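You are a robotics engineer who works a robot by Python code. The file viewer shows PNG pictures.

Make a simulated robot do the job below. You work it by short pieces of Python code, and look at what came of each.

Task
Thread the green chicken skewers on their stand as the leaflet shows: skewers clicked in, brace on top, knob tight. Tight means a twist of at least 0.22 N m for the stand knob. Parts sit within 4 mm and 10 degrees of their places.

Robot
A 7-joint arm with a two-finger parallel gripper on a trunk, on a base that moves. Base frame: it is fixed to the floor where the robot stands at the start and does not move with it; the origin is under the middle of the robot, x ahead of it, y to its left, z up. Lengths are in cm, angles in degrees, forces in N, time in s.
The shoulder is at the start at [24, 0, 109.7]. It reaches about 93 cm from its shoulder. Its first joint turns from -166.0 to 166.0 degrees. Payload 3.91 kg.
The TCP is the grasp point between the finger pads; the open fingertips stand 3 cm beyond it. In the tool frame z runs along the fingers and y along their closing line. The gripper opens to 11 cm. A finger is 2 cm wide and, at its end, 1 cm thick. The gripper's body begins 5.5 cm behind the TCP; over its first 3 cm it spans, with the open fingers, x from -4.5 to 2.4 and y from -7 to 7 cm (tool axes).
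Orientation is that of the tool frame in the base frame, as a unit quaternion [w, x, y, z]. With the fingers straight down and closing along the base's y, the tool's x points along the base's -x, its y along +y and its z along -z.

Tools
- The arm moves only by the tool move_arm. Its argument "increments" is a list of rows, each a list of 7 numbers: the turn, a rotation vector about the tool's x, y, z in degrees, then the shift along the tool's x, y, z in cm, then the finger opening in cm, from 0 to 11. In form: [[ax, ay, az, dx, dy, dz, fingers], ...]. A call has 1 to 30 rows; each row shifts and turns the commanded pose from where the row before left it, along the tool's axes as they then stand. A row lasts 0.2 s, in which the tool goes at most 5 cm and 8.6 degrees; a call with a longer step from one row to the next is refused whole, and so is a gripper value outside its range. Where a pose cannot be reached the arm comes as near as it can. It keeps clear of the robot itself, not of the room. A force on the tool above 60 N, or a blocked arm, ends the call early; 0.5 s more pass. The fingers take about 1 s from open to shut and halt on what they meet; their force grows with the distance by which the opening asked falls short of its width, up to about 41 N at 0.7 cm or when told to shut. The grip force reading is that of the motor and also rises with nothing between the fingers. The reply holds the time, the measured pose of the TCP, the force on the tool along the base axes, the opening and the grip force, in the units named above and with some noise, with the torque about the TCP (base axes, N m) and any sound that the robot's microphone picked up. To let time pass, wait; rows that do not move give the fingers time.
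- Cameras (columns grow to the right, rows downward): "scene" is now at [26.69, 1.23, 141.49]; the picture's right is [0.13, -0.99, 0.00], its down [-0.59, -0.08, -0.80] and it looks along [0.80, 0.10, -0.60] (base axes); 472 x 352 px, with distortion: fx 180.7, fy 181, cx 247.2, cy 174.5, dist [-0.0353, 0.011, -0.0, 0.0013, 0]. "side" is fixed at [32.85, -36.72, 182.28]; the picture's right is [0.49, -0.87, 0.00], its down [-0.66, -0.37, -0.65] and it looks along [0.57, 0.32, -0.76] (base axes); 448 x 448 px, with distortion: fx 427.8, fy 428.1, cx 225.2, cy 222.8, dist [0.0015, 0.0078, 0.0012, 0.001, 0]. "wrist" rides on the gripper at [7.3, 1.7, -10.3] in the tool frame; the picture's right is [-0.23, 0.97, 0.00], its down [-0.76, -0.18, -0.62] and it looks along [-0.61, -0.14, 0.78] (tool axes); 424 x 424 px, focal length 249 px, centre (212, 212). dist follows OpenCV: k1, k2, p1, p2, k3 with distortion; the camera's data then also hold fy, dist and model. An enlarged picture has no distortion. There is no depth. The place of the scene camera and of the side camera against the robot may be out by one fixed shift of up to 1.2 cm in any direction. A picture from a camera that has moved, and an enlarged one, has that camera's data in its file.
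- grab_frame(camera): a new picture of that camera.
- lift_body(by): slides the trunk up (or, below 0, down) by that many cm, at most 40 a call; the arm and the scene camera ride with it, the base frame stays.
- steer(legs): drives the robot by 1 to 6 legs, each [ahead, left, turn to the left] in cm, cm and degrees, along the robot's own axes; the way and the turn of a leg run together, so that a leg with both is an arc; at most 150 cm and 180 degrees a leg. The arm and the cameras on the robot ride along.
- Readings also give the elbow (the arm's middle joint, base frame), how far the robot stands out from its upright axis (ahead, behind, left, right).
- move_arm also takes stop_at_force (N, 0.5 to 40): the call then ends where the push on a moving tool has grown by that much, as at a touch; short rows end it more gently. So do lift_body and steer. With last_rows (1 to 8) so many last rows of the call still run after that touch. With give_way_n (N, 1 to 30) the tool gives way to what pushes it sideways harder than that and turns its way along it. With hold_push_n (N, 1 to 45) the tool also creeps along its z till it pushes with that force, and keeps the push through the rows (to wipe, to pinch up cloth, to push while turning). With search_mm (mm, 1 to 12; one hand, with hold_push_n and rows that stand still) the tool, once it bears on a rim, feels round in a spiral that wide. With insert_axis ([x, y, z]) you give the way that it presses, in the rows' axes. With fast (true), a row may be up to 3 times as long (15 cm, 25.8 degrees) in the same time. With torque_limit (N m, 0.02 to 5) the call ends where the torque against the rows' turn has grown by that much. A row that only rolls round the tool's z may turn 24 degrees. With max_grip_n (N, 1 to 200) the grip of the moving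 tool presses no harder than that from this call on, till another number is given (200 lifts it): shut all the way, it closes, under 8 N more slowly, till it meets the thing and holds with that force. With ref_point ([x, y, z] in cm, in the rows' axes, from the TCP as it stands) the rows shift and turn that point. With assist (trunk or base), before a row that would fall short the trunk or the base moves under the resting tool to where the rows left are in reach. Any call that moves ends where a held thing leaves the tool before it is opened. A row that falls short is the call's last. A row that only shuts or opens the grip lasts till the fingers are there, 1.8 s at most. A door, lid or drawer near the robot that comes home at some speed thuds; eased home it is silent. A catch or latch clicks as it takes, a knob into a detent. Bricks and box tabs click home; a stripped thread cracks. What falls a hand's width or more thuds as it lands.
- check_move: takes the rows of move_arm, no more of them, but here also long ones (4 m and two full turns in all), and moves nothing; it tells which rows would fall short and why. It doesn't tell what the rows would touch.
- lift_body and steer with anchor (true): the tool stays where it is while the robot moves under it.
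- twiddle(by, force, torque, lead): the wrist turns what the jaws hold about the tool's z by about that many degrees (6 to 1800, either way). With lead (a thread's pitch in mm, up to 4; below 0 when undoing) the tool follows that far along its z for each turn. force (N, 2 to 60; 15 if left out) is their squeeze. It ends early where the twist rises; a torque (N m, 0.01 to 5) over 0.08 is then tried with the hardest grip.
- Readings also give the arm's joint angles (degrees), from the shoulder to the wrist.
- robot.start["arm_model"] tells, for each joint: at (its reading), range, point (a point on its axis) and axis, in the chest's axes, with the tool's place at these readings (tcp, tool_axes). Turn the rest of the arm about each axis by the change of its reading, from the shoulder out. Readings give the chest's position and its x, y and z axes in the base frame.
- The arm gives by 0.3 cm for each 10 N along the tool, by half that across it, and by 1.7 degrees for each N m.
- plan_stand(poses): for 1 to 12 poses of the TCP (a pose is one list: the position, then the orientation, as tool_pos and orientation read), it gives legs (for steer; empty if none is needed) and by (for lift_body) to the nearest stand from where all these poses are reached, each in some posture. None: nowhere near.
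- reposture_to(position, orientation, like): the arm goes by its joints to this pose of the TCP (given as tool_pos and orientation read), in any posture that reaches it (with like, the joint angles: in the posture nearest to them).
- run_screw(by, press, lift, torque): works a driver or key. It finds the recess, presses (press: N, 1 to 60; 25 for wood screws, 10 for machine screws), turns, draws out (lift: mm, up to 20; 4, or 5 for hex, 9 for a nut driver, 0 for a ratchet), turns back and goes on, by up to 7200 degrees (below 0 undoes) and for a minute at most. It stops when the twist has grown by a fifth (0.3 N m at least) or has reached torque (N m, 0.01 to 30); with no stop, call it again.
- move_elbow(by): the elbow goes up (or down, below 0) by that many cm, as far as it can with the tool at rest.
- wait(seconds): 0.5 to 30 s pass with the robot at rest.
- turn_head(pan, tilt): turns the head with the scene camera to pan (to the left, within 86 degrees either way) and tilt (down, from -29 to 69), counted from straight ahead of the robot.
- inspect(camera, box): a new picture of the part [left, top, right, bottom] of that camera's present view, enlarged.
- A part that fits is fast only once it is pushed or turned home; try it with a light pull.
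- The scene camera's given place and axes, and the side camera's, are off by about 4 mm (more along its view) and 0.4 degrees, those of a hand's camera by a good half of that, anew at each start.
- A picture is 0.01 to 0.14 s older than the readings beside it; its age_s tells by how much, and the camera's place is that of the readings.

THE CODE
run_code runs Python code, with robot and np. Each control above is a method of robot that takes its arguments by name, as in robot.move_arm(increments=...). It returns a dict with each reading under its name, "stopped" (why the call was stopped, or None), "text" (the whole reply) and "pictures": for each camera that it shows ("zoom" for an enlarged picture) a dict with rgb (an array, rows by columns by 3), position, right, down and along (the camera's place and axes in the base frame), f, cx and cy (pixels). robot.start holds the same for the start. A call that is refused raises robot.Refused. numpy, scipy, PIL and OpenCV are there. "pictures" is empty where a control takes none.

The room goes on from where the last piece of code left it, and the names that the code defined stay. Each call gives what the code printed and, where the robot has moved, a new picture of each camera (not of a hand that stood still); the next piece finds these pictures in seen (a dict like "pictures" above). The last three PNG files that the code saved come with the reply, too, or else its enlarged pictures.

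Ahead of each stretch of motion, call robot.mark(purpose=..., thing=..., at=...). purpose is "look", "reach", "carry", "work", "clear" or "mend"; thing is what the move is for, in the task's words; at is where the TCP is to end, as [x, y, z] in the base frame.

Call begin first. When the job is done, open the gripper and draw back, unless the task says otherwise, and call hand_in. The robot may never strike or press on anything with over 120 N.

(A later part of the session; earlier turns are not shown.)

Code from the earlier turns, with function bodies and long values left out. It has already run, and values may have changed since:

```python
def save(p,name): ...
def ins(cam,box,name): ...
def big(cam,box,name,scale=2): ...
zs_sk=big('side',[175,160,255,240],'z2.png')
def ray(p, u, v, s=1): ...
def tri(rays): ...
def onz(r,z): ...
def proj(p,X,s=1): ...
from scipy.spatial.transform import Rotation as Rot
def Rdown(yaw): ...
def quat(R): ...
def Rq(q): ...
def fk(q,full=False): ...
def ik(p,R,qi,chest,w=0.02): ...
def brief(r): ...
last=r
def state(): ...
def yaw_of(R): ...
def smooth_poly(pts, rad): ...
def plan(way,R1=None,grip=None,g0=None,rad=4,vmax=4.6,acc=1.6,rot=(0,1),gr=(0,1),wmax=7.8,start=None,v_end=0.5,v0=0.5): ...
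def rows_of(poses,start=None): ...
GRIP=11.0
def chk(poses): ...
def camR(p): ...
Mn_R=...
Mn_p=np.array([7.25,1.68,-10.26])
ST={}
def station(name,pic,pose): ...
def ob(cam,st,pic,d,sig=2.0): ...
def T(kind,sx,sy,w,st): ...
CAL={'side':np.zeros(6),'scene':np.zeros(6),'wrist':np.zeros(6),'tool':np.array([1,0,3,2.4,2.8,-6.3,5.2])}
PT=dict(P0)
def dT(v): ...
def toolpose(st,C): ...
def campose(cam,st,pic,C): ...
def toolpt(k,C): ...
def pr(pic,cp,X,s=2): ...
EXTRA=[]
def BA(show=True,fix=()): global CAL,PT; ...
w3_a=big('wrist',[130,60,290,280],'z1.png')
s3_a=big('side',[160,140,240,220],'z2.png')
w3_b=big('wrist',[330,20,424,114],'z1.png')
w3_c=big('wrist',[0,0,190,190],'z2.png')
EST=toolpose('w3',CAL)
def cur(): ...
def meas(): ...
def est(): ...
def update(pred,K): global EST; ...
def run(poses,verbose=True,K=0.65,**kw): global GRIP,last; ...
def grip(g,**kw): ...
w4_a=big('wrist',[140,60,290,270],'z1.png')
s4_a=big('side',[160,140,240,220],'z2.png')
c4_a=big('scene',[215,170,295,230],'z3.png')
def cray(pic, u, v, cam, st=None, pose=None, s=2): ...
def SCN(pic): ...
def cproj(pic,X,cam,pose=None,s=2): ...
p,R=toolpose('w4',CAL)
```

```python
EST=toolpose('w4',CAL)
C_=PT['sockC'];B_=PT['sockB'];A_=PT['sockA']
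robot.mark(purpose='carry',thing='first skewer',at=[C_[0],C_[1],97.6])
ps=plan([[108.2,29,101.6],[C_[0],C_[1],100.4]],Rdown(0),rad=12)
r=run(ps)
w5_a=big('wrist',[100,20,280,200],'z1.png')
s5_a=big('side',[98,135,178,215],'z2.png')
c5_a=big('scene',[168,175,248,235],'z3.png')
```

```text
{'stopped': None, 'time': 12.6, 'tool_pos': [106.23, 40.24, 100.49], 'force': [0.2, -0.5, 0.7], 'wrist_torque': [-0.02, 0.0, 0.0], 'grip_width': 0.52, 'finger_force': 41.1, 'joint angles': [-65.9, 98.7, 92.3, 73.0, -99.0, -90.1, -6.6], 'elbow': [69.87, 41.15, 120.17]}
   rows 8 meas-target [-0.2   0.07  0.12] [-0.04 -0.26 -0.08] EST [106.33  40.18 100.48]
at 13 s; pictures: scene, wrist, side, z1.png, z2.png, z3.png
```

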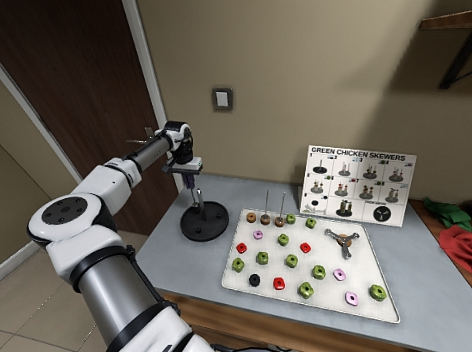

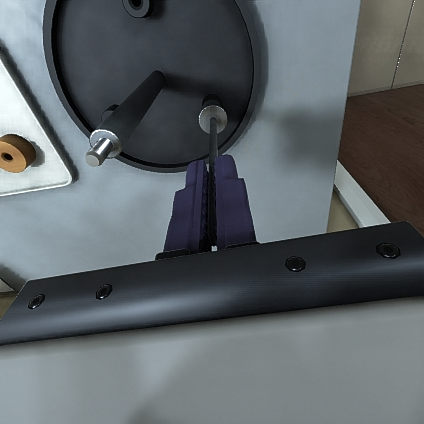

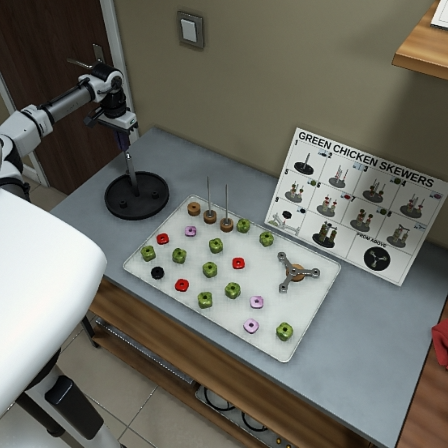

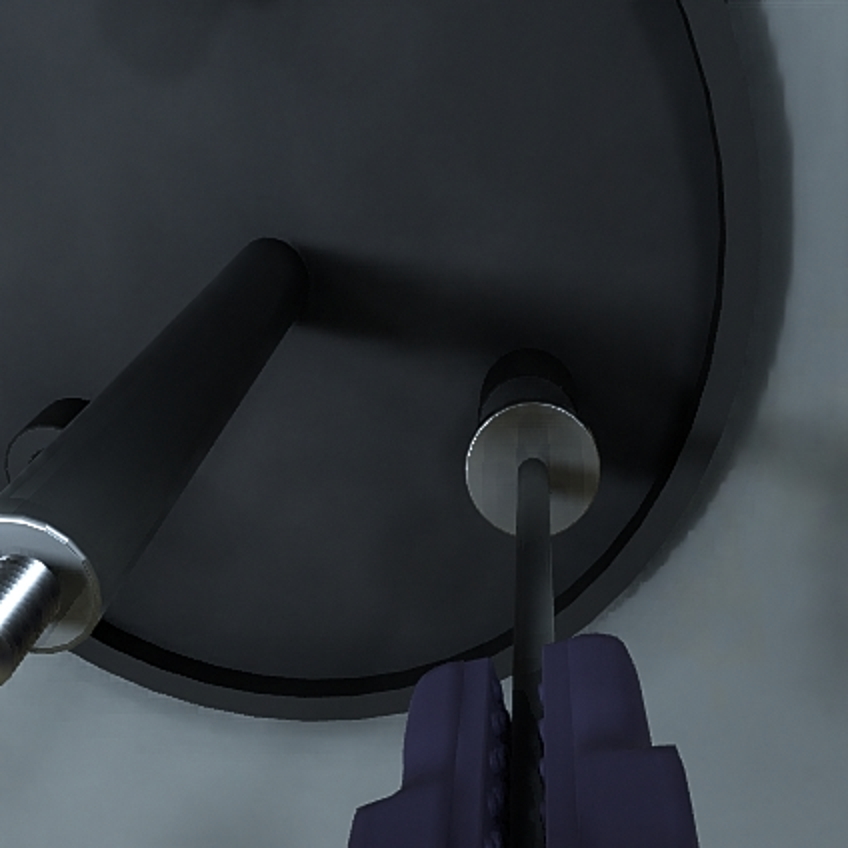

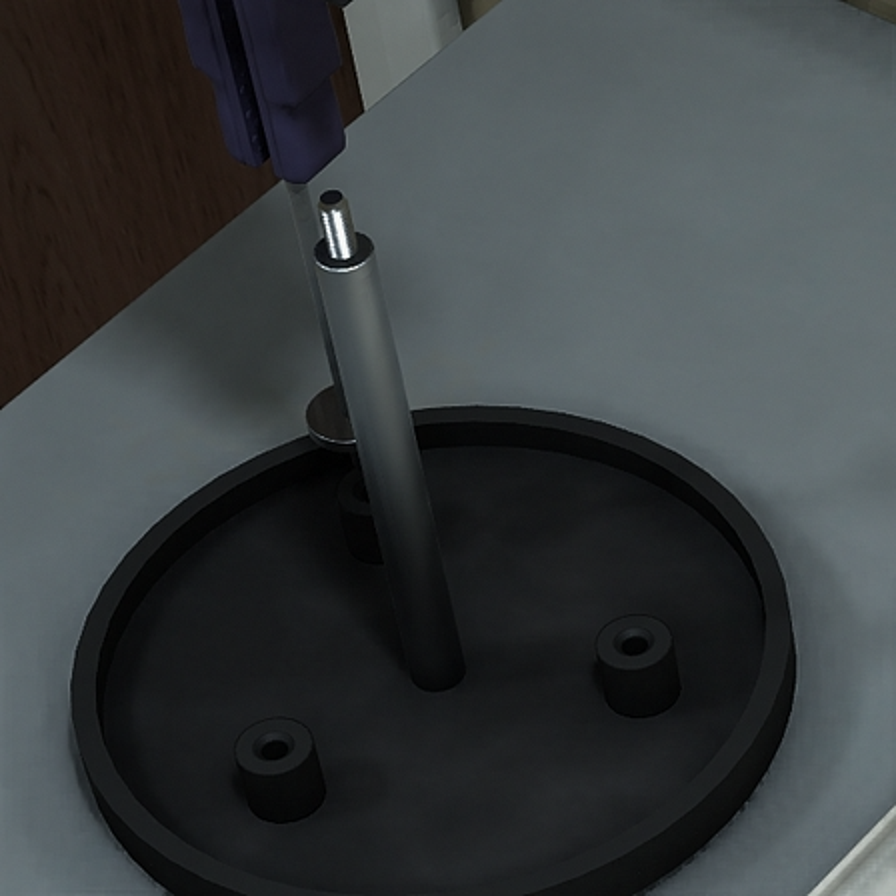

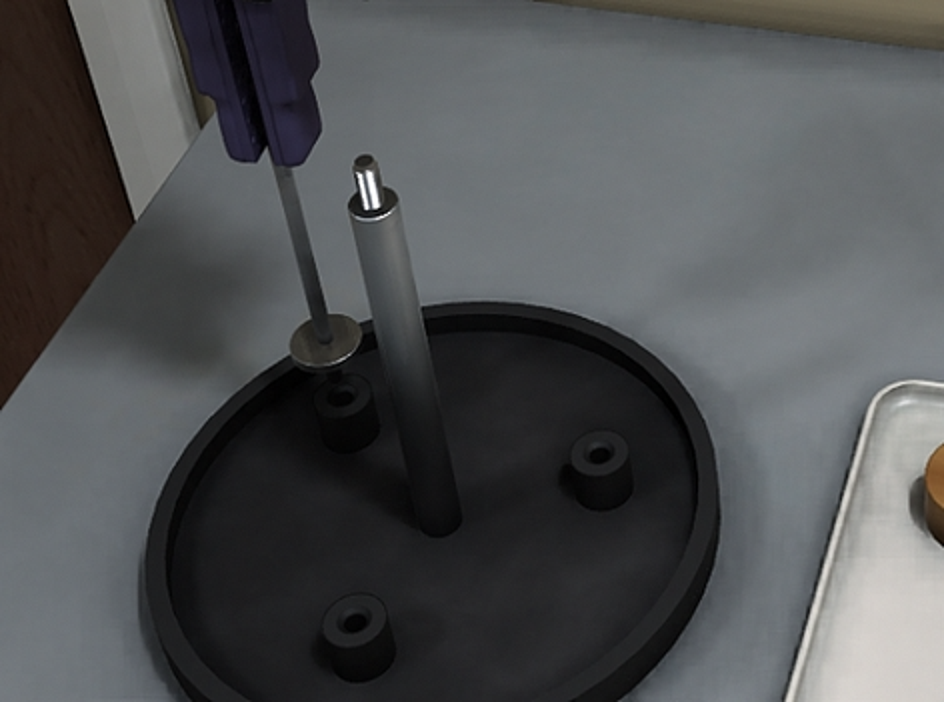

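```python
w5_b=big('wrist',[70,100,150,180],'z1.png')
w5_c=big('wrist',[100,0,180,80],'z2.png')
s5_b=big('side',[80,85,160,165],'z3.png')
```

```text
at 13 s; pictures: z1.png, z2.png, z3.png
```

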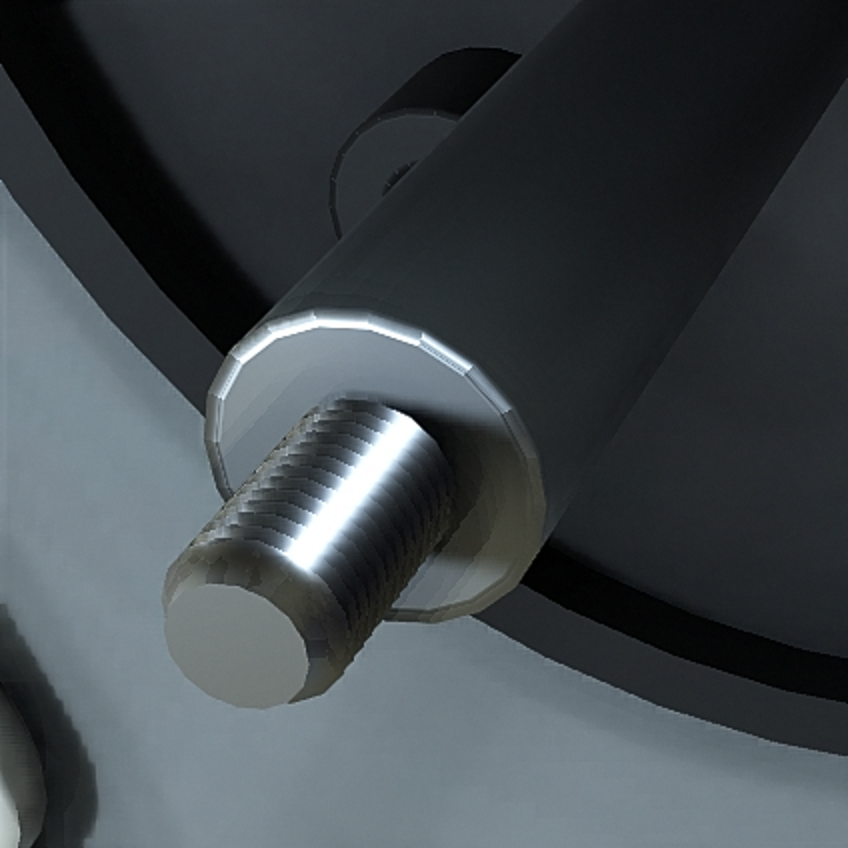

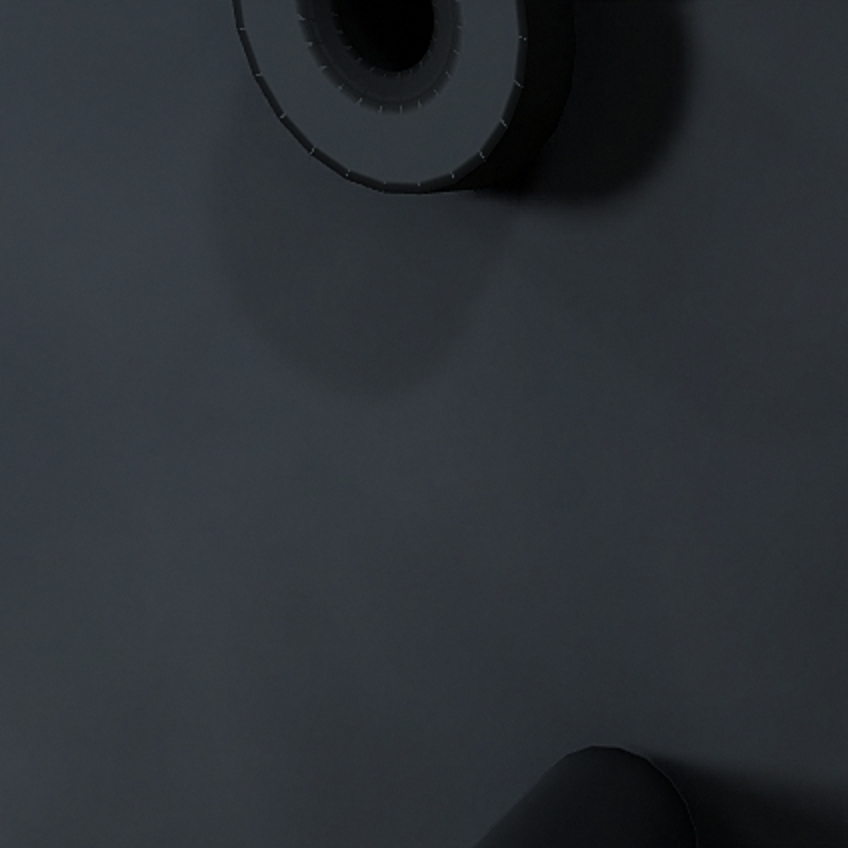

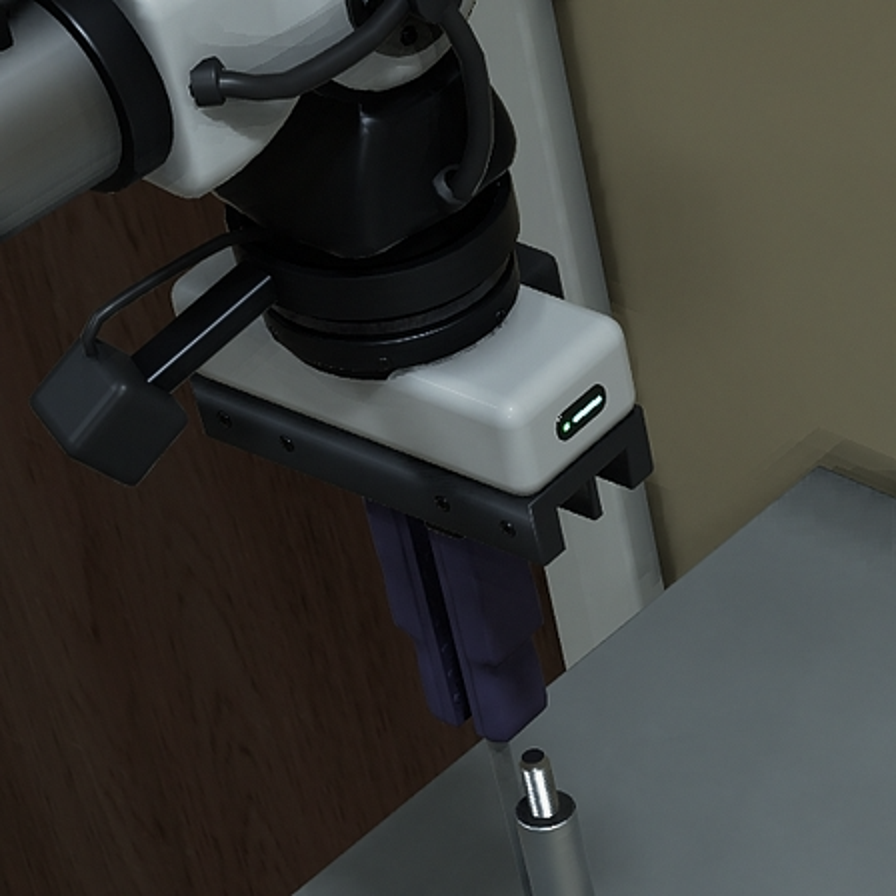

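```python
station('w5',w5_a,meas())
ob('wrist','w5',w5_b,{'post_top':(236,646),'post_sh':(376,467)},4)
ob('wrist','w5',w5_c,{'sockA':(379,14)},8)
ob('wrist','w5',w5_a,{'h_col5':(533,469)})
ob('side',None,s5_b,{T('so',1,1,0,'w5'):(226,419),T('si',1,1,0,'w5'):(288,443),T('si',1,-1,0,'w5'):(442,503),T('so',1,-1,0,'w5'):(507,528),'post_top':(533,756),'post_sh':(546,808)})
ob('scene','c5',c5_a,{'h_col5':(326,340),'sockC':(342,396),'sockB':(598,454),'sockA':(355,620),'post_top':(364,161),'post_sh':(373,204)})
PT['h_col5']=np.array([106.4,40.1,88.])
def _e(C,P):
    p,R=toolpose('w4',C);p2,R2=toolpose('w5',C)
    return (R.T@(P['h_col']-p)-R2.T@(P['h_col5']-p2))/0.02
EXTRA.append(_e)
BA(show=('h_col5','col1','sockA','sockB','sockC','post_top','post_sh','tip2','tip3'))
p,R=toolpose('w5',CAL);print(p,np.degrees(Rot.from_matrix(R@Rdown(0).T).as_rotvec()),R.T@(PT['h_col5']-p))
print('foot-socket',p+R@(R.T@(PT['h_col5']-p)+[0,0,2.15])-PT['sockC'])
```

```text
rms 0.7203723968574595 cost 28.042607157321587
side [ 0.11 -0.14 -0.76 -0.22 -0.08 -0.06] +- [0.21 0.2  0.3  0.1  0.1  0.07]
scene [ 0.85 -0.16 -1.9  -0.37 -0.14 -0.32] +- [0.13 0.13 0.25 0.09 0.1  0.08]
wrist [ 0.13 -0.04 -0.19 -0.14  0.06 -0.07] +- [0.04 0.02 0.23 0.09 0.08 0.08]
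tool [ 0.96  0.09  2.87  2.34  2.51 -6.56  4.59] +- [0.01 0.01 0.24 0.03 0.01 0.23 0.02]
c0 [-0.01 -0.02  0.01  0.   -0.   -0.01] +- [0.06 0.06 0.04 0.03 0.03 0.06]
c1 [ 0.03  0.   -0.01 -0.    0.    0.  ] +- [0.06 0.06 0.04 0.03 0.03 0.06]
w1 [-0.    0.01  0.01  0.01 -0.01 -0.  ] +- [0.05 0.04 0.05 0.06 0.07 0.07]
w2 [ 0.04  0.04  0.01 -0.   -0.04  0.01] +- [0.03 0.03 0.03 0.06 0.06 0.06]
w3 [-0.   -0.    0.04 -0.06 -0.    0.03] +- [0.03 0.03 0.03 0.06 0.07 0.07]
w4 [-0.06 -0.05 -0.04  0.02  0.02 -0.01] +- [0.04 0.03 0.04 0.07 0.07 0.08]
c4 [-0.01  0.01  0.    0.    0.    0.01] +- [0.06 0.06 0.04 0.03 0.03 0.07]
w5 [ 0.02  0.01 -0.01  0.    0.02 -0.02] +- [0.04 0.04 0.04 0.07 0.07 0.08]
c5 [ 0.   -0.    0.   -0.   -0.    0.01] +- [0.06 0.06 0.05 0.03 0.03 0.07]
post_top [102.79  35.35 100.63] +- [0.05 0.04 0.24]
post_sh [102.78  35.35  98.81] +- [0.05 0.04 0.24]
sockA [96.84 36.11 84.97] +- [0.05 0.04 0.24]
sockB [105.09  29.82  84.97] +- [0.05 0.04 0.24]
sockC [106.41  40.12  84.97] +- [0.06 0.05 0.24]
tip2 [105.87   9.87 100.66] +- [0.05 0.04 0.24]
tip3 [105.55   3.88 100.66] +- [0.05 0.05 0.24]
col1 [106.19  15.86  85.08] +- [0.06 0.04 0.25]
h_col5 [106.33  40.22  88.07] +- [0.07 0.05 0.26]
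[106.28  40.21 100.51] [-0.04 -0.24 -0.09] [-0.    0.01 12.44]
foot-socket [-0.07  0.1   0.94]
at 13 s; pictures: none, as the robot has not moved
```

```python
EST=toolpose('w5',CAL)
C_=PT['sockC'].copy();B_=PT['sockB'].copy();A_=PT['sockA'].copy()
robot.mark(purpose='work',thing='first skewer',at=[C_[0],C_[1],97.7])
ps=[(np.array([C_[0],C_[1],z]),Rdown(0),0) for z in (100.1,99.6,99.1,98.6,98.2,97.9,97.6,97.35,97.1)]
r=run(ps,stop_at_force=18)
c6_a=big('scene',[168,175,248,235],'z1.png')
w6_a=big('wrist',[140,60,290,270],'z2.png')
```

```text
{'stopped': None, 'time': 14.6, 'tool_pos': [106.41, 40.19, 98.02], 'force': [1.1, 2.9, 15.9], 'wrist_torque': [-0.15, 0.38, 0.01], 'grip_width': 0.52, 'finger_force': 41.0, 'joint angles': [-65.5, 96.3, 93.3, 73.3, -96.7, -88.7, -7.3], 'elbow': [70.2, 41.23, 118.76]}
  >> ['heard: snap']
   rows 9 meas-target [ 0.01 -0.08  0.83] [ 0.21 -0.18 -0.  ] EST [106.42  40.04  97.93]
at 15 s; pictures: scene, wrist, side, z1.png, z2.png
```

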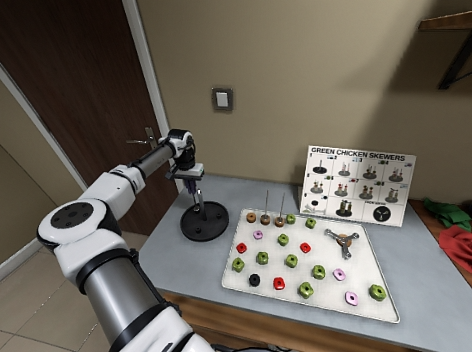

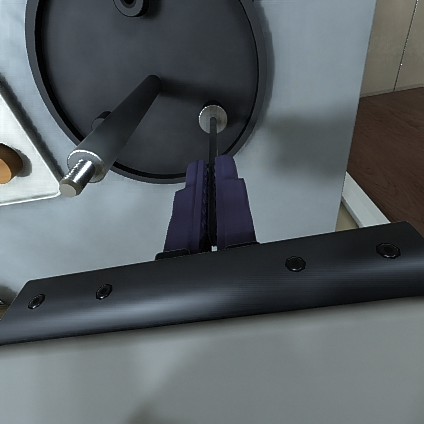

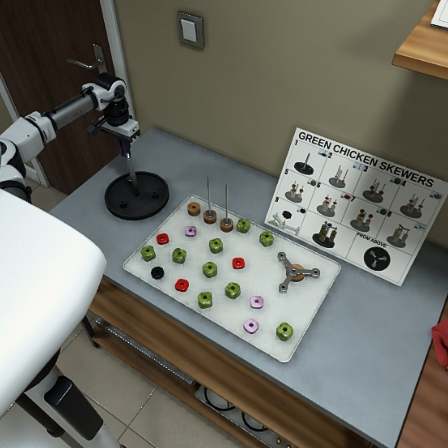

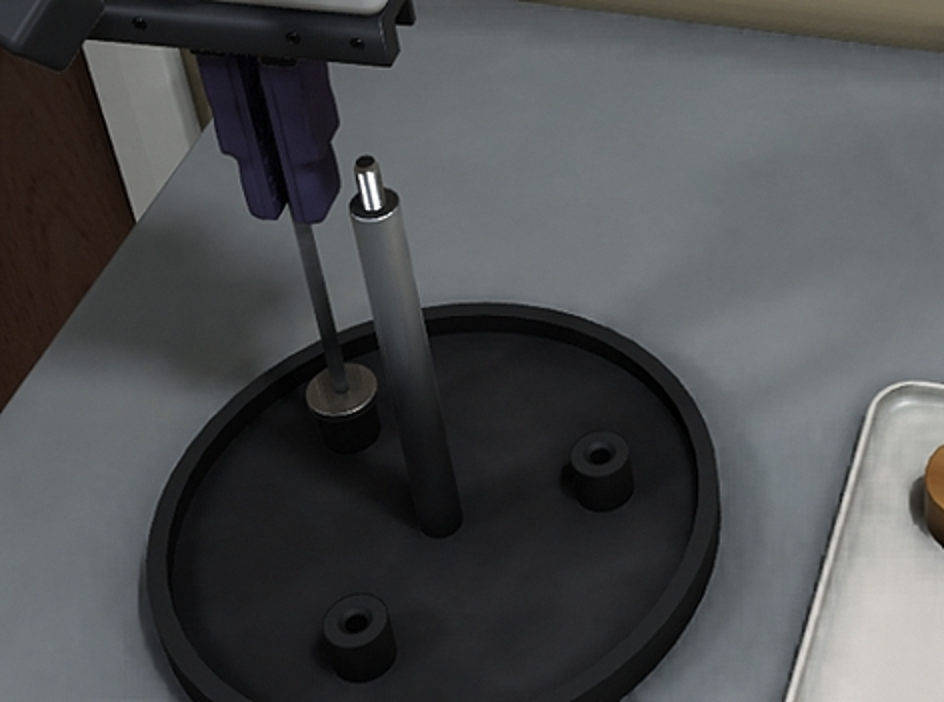

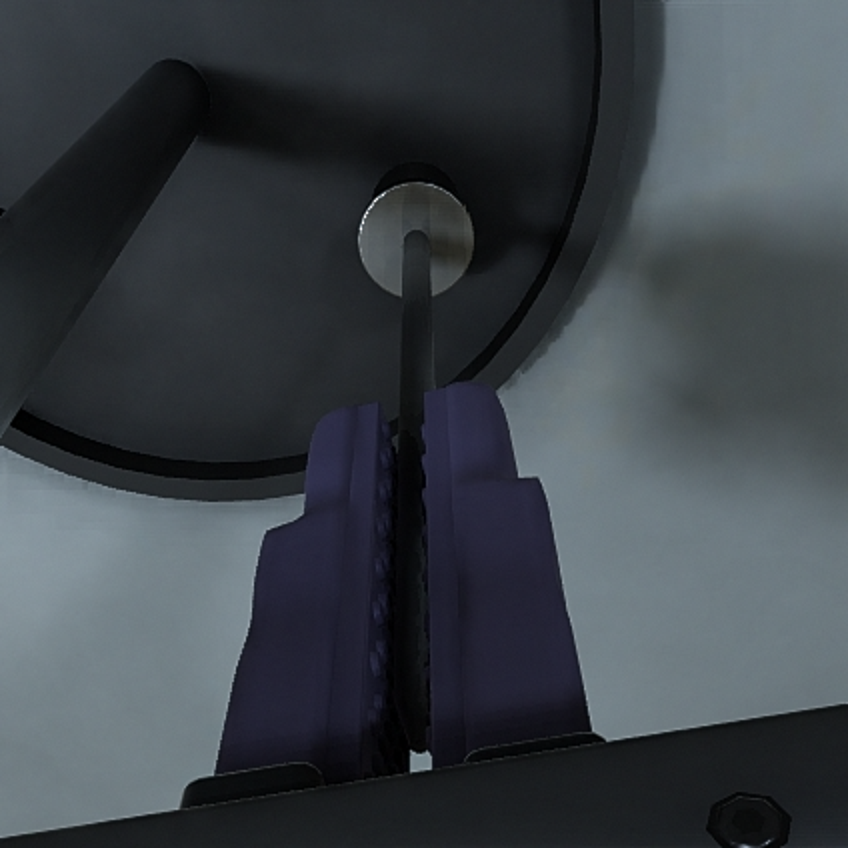

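```python
def raw(rows,**kw):
    global last,GRIP,EST
    r=robot.move_arm(increments=rows,**kw);last=r;GRIP=rows[-1][6];EST=est()
    print({k:r[k] for k in ('stopped','time','tool_pos','force','wrist_torque','grip_width','finger_force')},'EST',EST[0])
    extra=[l for l in r['text'].split('\n') if not any(l.startswith(k) for k in ('time','tool_pos','orientation','force:','wrist_torque','grip_width','finger_force','joint angles','joints allow','elbow','trunk travel','robot x','stands out','chest','head pan'))]
    if extra: print('  >>',extra)
    return r
robot.mark(purpose='work',thing='first skewer',at=[C_[0],C_[1],98.1])
r=raw([[0,0,0,0,0,-0.5,0],[0,0,0,0,0,-0.35,0],[0,0,0,0,0,0,0],[0,0,0,0,0,0,0]])
```

```text
{'stopped': None, 'time': 15.5, 'tool_pos': [106.42, 40.19, 98.02], 'force': [0.6, 1.7, -2.1], 'wrist_torque': [0.14, 0.08, 0.02], 'grip_width': 0.52, 'finger_force': 41.0} EST [106.43  40.04  97.94]
  >> ['mean force: [-0.37, 2.53, -1.41]']
at 16 s; pictures: scene, wrist, side
```

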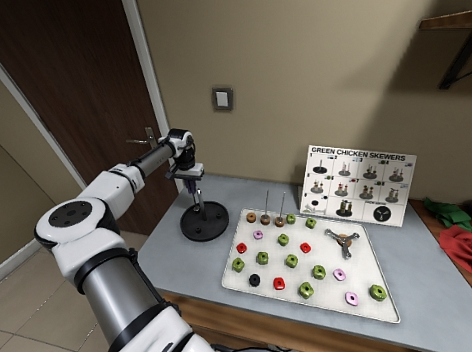

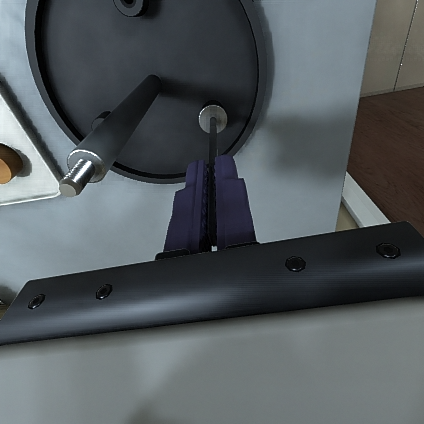

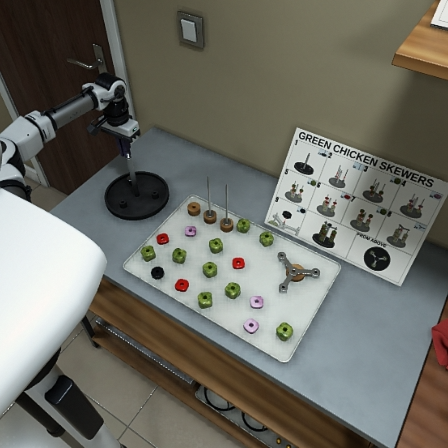

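```python
r=raw([[0,0,0,0,0,-0.14,0],[0,0,0,0,0,0,0],[0,0,0,0,0,0,0]])
```

```text
{'stopped': None, 'time': 16.2, 'tool_pos': [106.46, 40.22, 98.02], 'force': [-1.9, 1.9, -3.6], 'wrist_torque': [0.11, 0.14, 0.02], 'grip_width': 0.52, 'finger_force': 41.5} EST [106.46  40.1   97.9 ]
  >> ['mean force: [-1.26, 3.12, -3.7]']
at 16 s; pictures: scene, wrist, side
```

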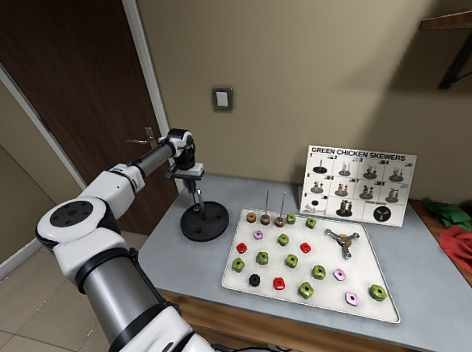

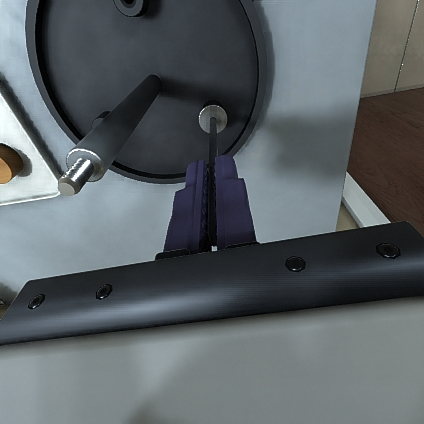

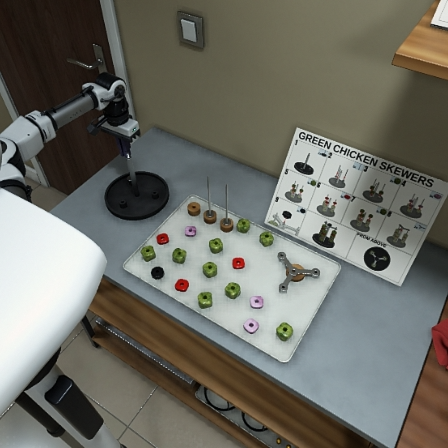

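```python
robot.mark(purpose='clear',thing='first skewer',at=[C_[0],C_[1],105.5])
r=raw([[0,0,0,0,0,0.1,2.4]])
t2=PT['tip2']
robot.mark(purpose='reach',thing='second skewer',at=[t2[0],t2[1],97.5])
p,R=cur()
ps=plan([[p[0],p[1],107.2],[t2[0],t2[1],107.2],[t2[0],t2[1],97.5]],Rdown(0),rad=3.2,vmax=4.6,acc=1.5)
for q in ps: print(q[0])
r=run(ps)
w7_a=big('wrist',[130,60,290,280],'z1.png')
c7_a=big('scene',[168,175,248,235],'z2.png')
```

```text
{'stopped': None, 'time': 17.4, 'tool_pos': [106.56, 39.79, 97.88], 'force': [-0.3, -0.2, 0.0], 'wrist_torque': [0.0, 0.02, -0.01], 'grip_width': 2.38, 'finger_force': 0.1} EST [106.5   39.82  97.8 ]
[106.5   39.82  98.98]
[106.5   39.82 101.57]
[106.5   39.58 105.52]
[106.42  35.82 107.2 ]
[106.33  31.37 107.2 ]
[106.23  26.92 107.2 ]
[106.14  22.47 107.2 ]
[106.05  18.02 107.2 ]
[105.95  13.57 107.2 ]
[105.88  10.02 105.23]
[105.87   9.87 101.27]
[105.87   9.87  98.69]
[105.87   9.87  97.5 ]
{'stopped': None, 'time': 20.4, 'tool_pos': [105.7, 9.91, 97.65], 'force': [0.4, 0.1, 0.3], 'wrist_torque': [-0.01, -0.02, 0.02], 'grip_width': 2.38, 'finger_force': 0.0, 'joint angles': [-47.8, 100.0, 94.5, 95.9, -99.5, -84.7, -47.0], 'elbow': [78.84, 33.82, 121.21]}
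   rows 13 meas-target [-0.16  0.05  0.11] [0.11 0.1  0.01] EST [105.77   9.91  97.57]
at 20 s; pictures: scene, wrist, side, z1.png, z2.png
```

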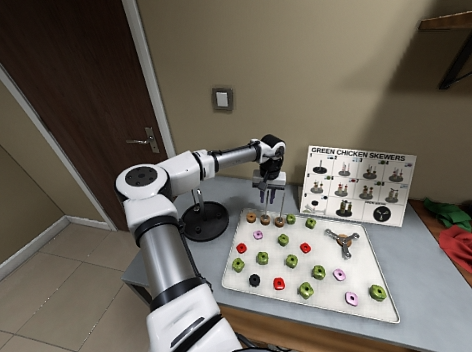

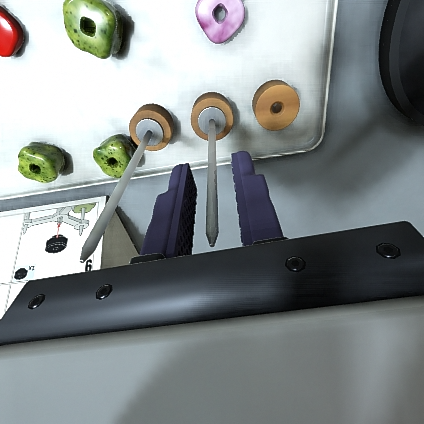

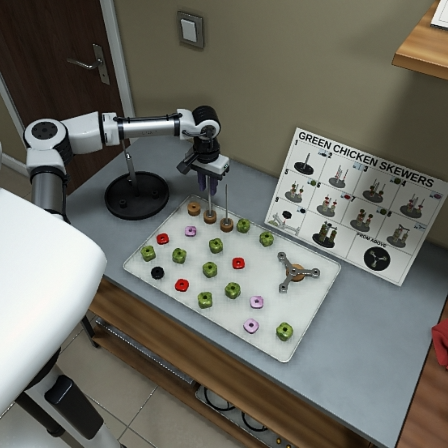

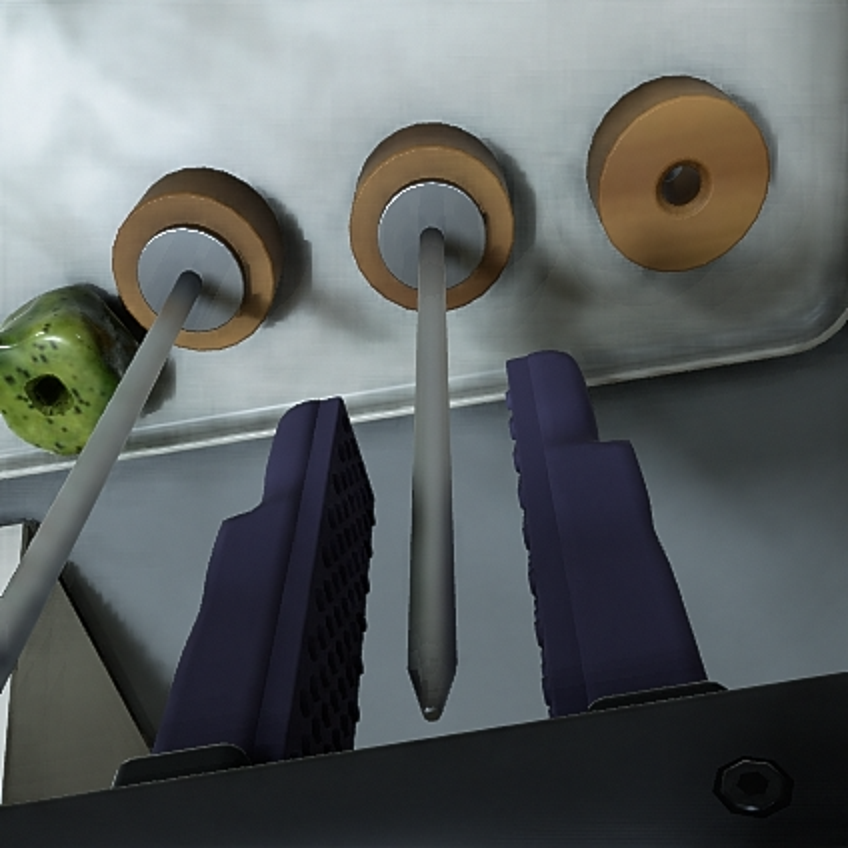

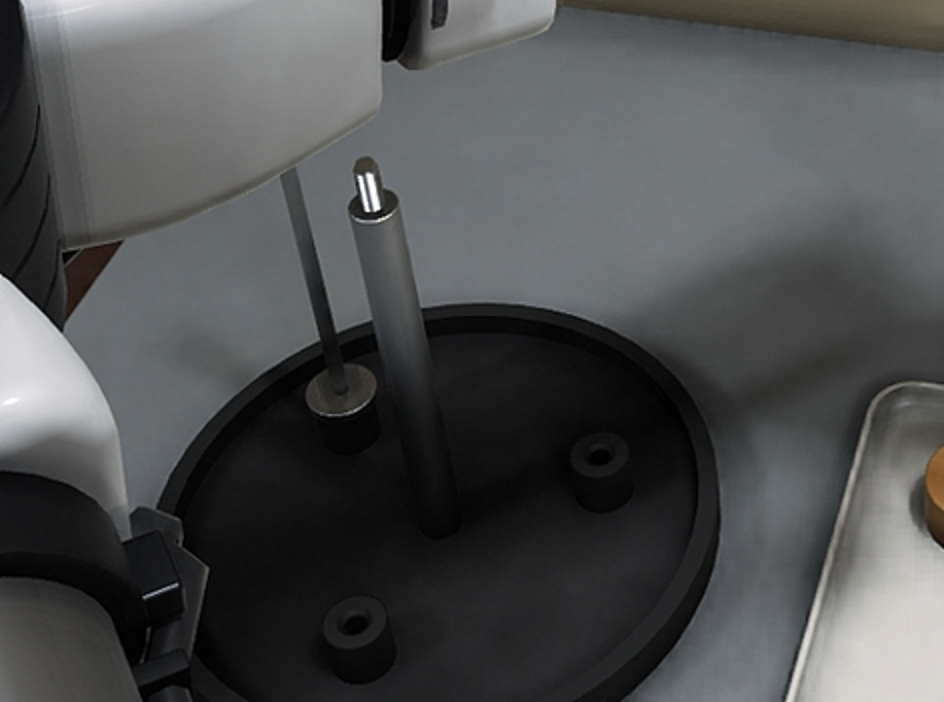

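```python
def intool(pic,u,v,ztool):
    o,d=cray(pic,u,v,'wrist',pose=(np.zeros(3),np.eye(3)));return o+d*(ztool-o[2])/d[2]
p,R=cur()
a=intool(w7_a,431,713,p[2]-100.66);b=intool(w7_a,431,235,p[2]-85.08);print(a,b)
g=p+R@np.array([a[0],a[1],0])*0.8+R@np.array([b[0],b[1],0])*0.2;g[2]=97.5;print(g)
robot.mark(purpose='reach',thing='second skewer',at=g.tolist())
r=run([(g,Rdown(0),1.2)])
r=grip(0)
robot.mark(purpose='carry',thing='second skewer',at=[B_[0],B_[1],97.9])
p,R=cur()
ps=plan([[p[0],p[1],102.2],[B_[0]+0.2,B_[1]-3,102.0],[B_[0],B_[1],100.5]],Rdown(0),rad=[1.8,3],acc=1.3)
for q in ps: print(q[0])
r=run(ps)
w8_a=big('wrist',[140,0,330,190],'z1.png')
s8_a=big('side',[98,135,178,215],'z2.png')
c8_a=big('scene',[168,175,248,235],'z3.png')
```

```text
[-0.09 -0.11 -3.09] [-0.11 -0.13 12.49]
[105.86   9.79  97.5 ]
{'stopped': None, 'time': 21.2, 'tool_pos': [105.93, 9.96, 97.7], 'force': [-0.4, -0.5, -0.4], 'wrist_torque': [-0.04, -0.04, -0.02], 'grip_width': 1.21, 'finger_force': 0.1, 'joint angles': [-47.4, 99.9, 94.6, 95.5, -99.5, -84.7, -47.0], 'elbow': [79.02, 33.55, 120.48]}
   rows 1 meas-target [0.08 0.11 0.08] [ 0.12  0.11 -0.02] EST [105.91   9.86  97.55]
{'stopped': None, 'time': 22.0, 'tool_pos': [105.93, 9.96, 97.71], 'force': [-0.3, -0.6, 0.0], 'wrist_torque': [-0.05, -0.02, 0.01], 'grip_width': 0.53, 'finger_force': 41.1, 'joint angles': [-47.4, 99.9, 94.6, 95.5, -99.5, -84.7, -47.0], 'elbow': [79.02, 33.55, 120.48]}
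  >> ['mean force: [0.14, 0.05, 0.15]']
   rows 1 meas-target [0.03 0.04 0.03] [ 0.03  0.04 -0.01] EST [105.92   9.87  97.56]
[105.92   9.87  98.53]
[105.92   9.88 100.55]
[105.84  11.96 102.18]
[105.7   15.94 102.13]
[105.54  20.06 102.08]
[105.4   24.04 102.03]
[105.26  27.06 101.59]
[105.15  28.95 100.92]
[105.09  29.82 100.5 ]
{'stopped': None, 'time': 24.2, 'tool_pos': [105.09, 29.78, 100.36], 'force': [-1.0, 1.1, -0.6], 'wrist_torque': [0.0, 0.03, -0.04], 'grip_width': 0.53, 'finger_force': 41.2, 'joint angles': [-64.8, 100.5, 92.2, 88.0, -100.8, -88.2, -22.6], 'elbow': [70.59, 40.33, 121.44]}
   rows 9 meas-target [ 0.02 -0.07 -0.13] [-0.09  0.03 -0.1 ] EST [105.1   29.78 100.42]
at 24 s; pictures: scene, wrist, side, z1.png, z2.png, z3.png
```

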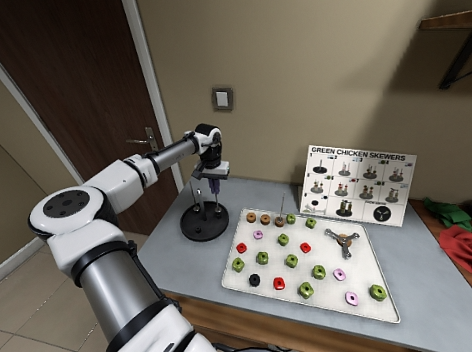

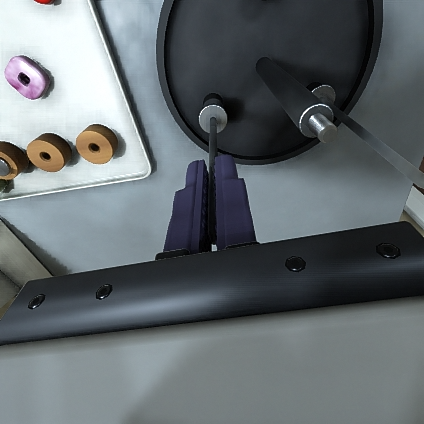

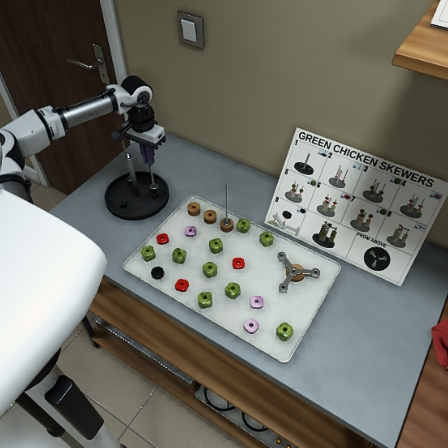

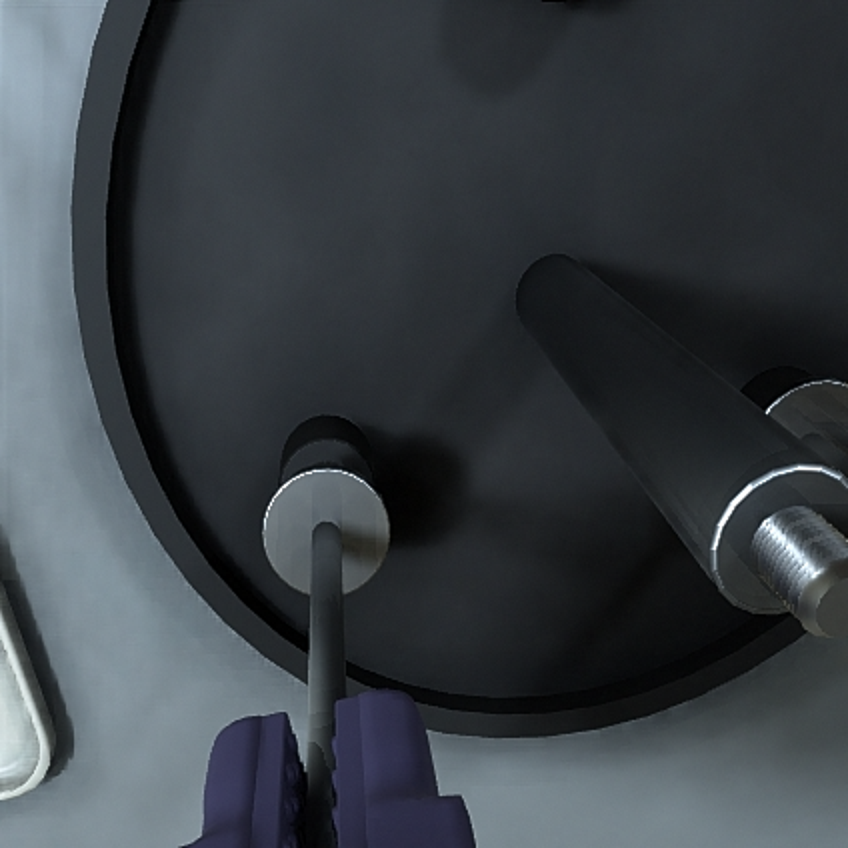

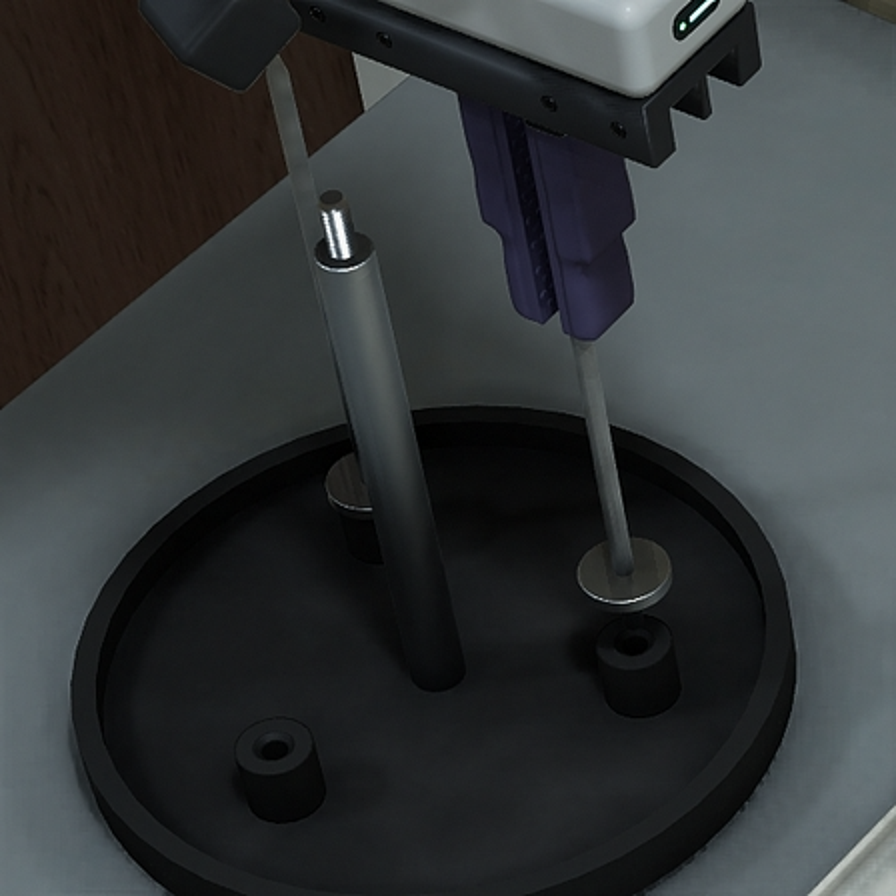

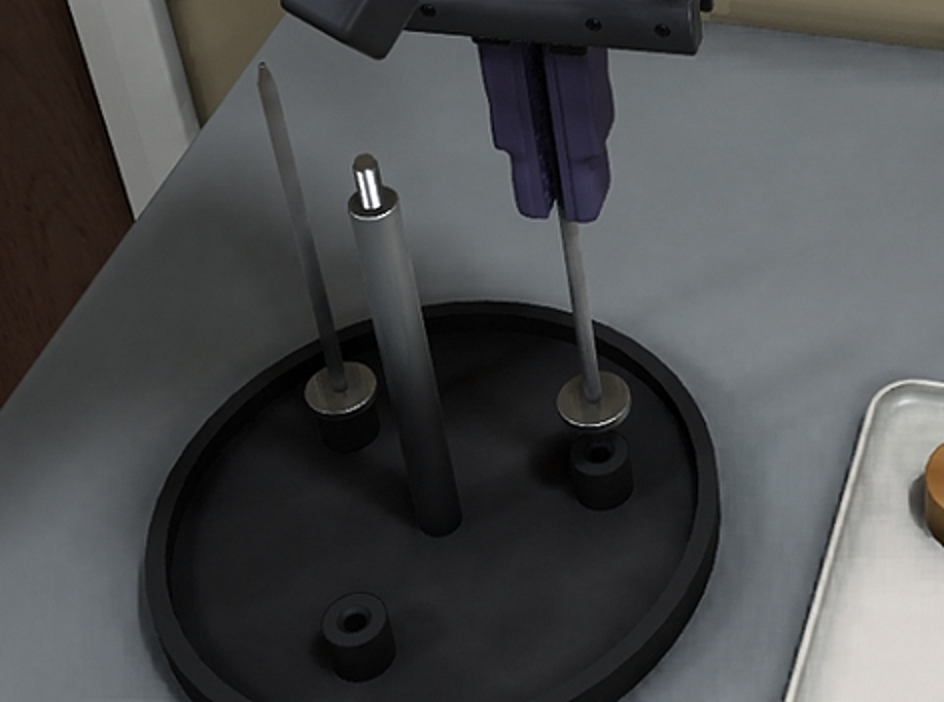

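```python
SC0={k:c5_a[k] for k in('position','right','down','along')}
def scpose(): return campose('scene','c5',SC0,CAL)
def cpose(cam,pic=None,pose=None):
    if cam=='wrist':
        p,R=pose if pose is not None else cur()
        dp,dR=dT(CAL['wrist']);return (p+R@(Mn_p+dp),R@Mn_R@dR)
    if cam=='scene': return scpose()
    return campose('side',None,zs_sk,CAL)
def cray(pic,u,v,cam,pose=None,s=2):
    u=(u+.5)/s-.5;v=(v+.5)/s-.5;o,Rc=cpose(cam,pic,pose)
    d=Rc@np.array([(u-pic['cx'])/pic['f'],(v-pic['cy'])/pic['f'],1]);return o,d/np.linalg.norm(d)
def cproj(pic,X,cam,pose=None,s=2): return pr(pic,cpose(cam,pic,pose),np.array(X,float),s)
print(cproj(c8_a,PT['sockA'],'scene'),cproj(s8_a,PT['sockA'],'side'))
X,res=tri([cray(s8_a,624,571,'side'),cray(c8_a,594,399,'scene')]);print(X,res)
p,R=cur();a=intool(w8_a,326,533,12.48);print(a,p+R@a,B_)
print('post sh',onz(cray(w8_a,790,540,'wrist'),PT['post_sh'][2]),PT['post_sh'])
print('tipC',tri([cray(s8_a,278,58,'side'),cray(c8_a,262,64,'scene')]),onz(cray(c8_a,262,64,'scene'),101.08))
```

```text
[355.19 620.01] [274.71 746.39]
[105.14  29.74  87.81] [np.float64(0.01785421007692281), np.float64(0.01785421007695715)]
[ 0.01  0.01 12.48] [105.09  29.77  87.94] [105.09  29.82  84.97]
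post sh [102.81  35.4   98.81] [102.78  35.35  98.81]
tipC (array([106.72,  40.24, 100.71]), [np.float64(0.14151485121717572), np.float64(0.14151485121719512)]) [106.49  40.13 101.08]
at 24 s; pictures: none, as the robot has not moved
```

```python
def press_skewer(xy,name):
    robot.mark(purpose='work',thing=name,at=[xy[0],xy[1],97.9])
    p,R=cur()
    ps=[(np.array([xy[0],xy[1],z]),Rdown(0),0) for z in (100.1,99.6,99.1,98.6,98.2,97.9,97.6,97.35,97.15)]
    r=run(ps,stop_at_force=20)
    if 'snap' in r['text'] and not r['stopped']:
        fz=r['force'][2];up=(fz+4)/20.0
        r=raw([[0,0,0,0,0,-up*0.6,0],[0,0,0,0,0,-up*0.4,0],[0,0,0,0,0,0,0],[0,0,0,0,0,0,0]])
    return r
p,R=cur()
r=press_skewer(p[:2]+[-0.02,0.07],'second skewer')
```

```text
{'stopped': None, 'time': 26.3, 'tool_pos': [105.12, 29.78, 97.89], 'force': [-2.8, 0.8, 14.5], 'wrist_torque': [0.05, 0.18, 0.05], 'grip_width': 0.53, 'finger_force': 41.0, 'joint angles': [-64.5, 99.0, 94.3, 88.1, -99.3, -86.3, -22.8], 'elbow': [70.9, 40.56, 120.23]}
  >> ['heard: snap']
   rows 9 meas-target [ 0.08 -0.13  0.77] [-0.04  0.17  0.02] EST [105.16  29.72  97.92]
{'stopped': None, 'time': 27.1, 'tool_pos': [105.13, 29.79, 97.89], 'force': [-3.0, -0.2, -3.2], 'wrist_torque': [0.06, -0.01, 0.02], 'grip_width': 0.53, 'finger_force': 41.2} EST [105.17  29.73  97.91]
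  >> ['mean force: [-3.18, -0.14, -1.64]']
at 27 s; pictures: scene, wrist, side
```

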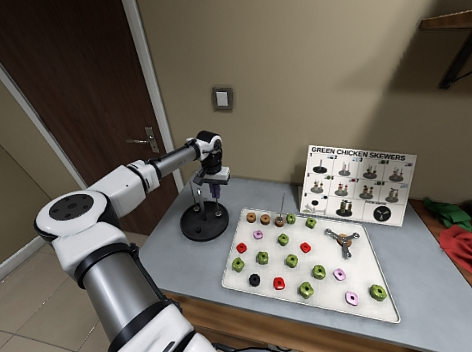

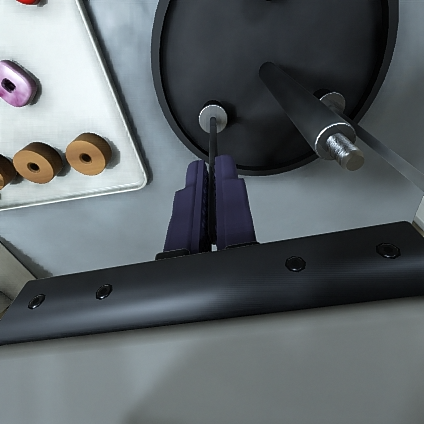

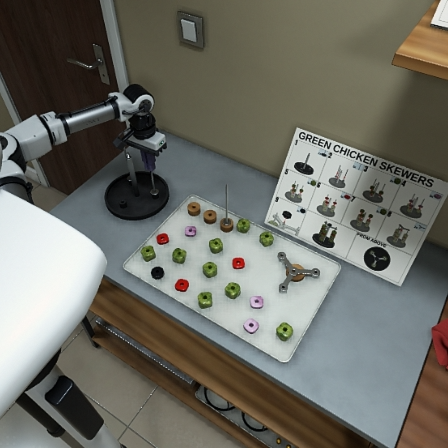

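```python
robot.mark(purpose='clear',thing='second skewer',at=[B_[0],B_[1],105.5])
r=raw([[0,0,0,0,0,0.1,2.4]])
t3=PT['tip3']
robot.mark(purpose='reach',thing='third skewer',at=[t3[0],t3[1],97.5])
p,R=cur()
ps=plan([[p[0],p[1],107.2],[t3[0],t3[1],107.2],[t3[0],t3[1],97.5]],Rdown(0),rad=3.2,vmax=4.6,acc=1.5)
r=run(ps)
w9_a=big('wrist',[130,60,290,280],'z1.png')
w9_b=big('wrist',[0,0,200,200],'z2.png')
```

```text
{'stopped': None, 'time': 27.9, 'tool_pos': [105.12, 29.67, 98.02], 'force': [-0.8, 0.1, 0.4], 'wrist_torque': [-0.01, -0.03, -0.01], 'grip_width': 2.42, 'finger_force': 0.2} EST [105.15  29.71  98.02]
{'stopped': None, 'time': 30.8, 'tool_pos': [105.67, 3.96, 97.5], 'force': [-0.1, -0.2, -0.6], 'wrist_torque': [0.02, 0.0, 0.01], 'grip_width': 2.42, 'finger_force': 0.0, 'joint angles': [-40.9, 101.2, 96.1, 95.2, -101.0, -82.9, -52.9], 'elbow': [81.5, 30.3, 121.68]}
   rows 12 meas-target [ 0.12  0.06 -0.02] [-0.27  0.11  0.13] EST [105.63   3.91  97.49]
at 31 s; pictures: scene, wrist, side, z1.png, z2.png
```

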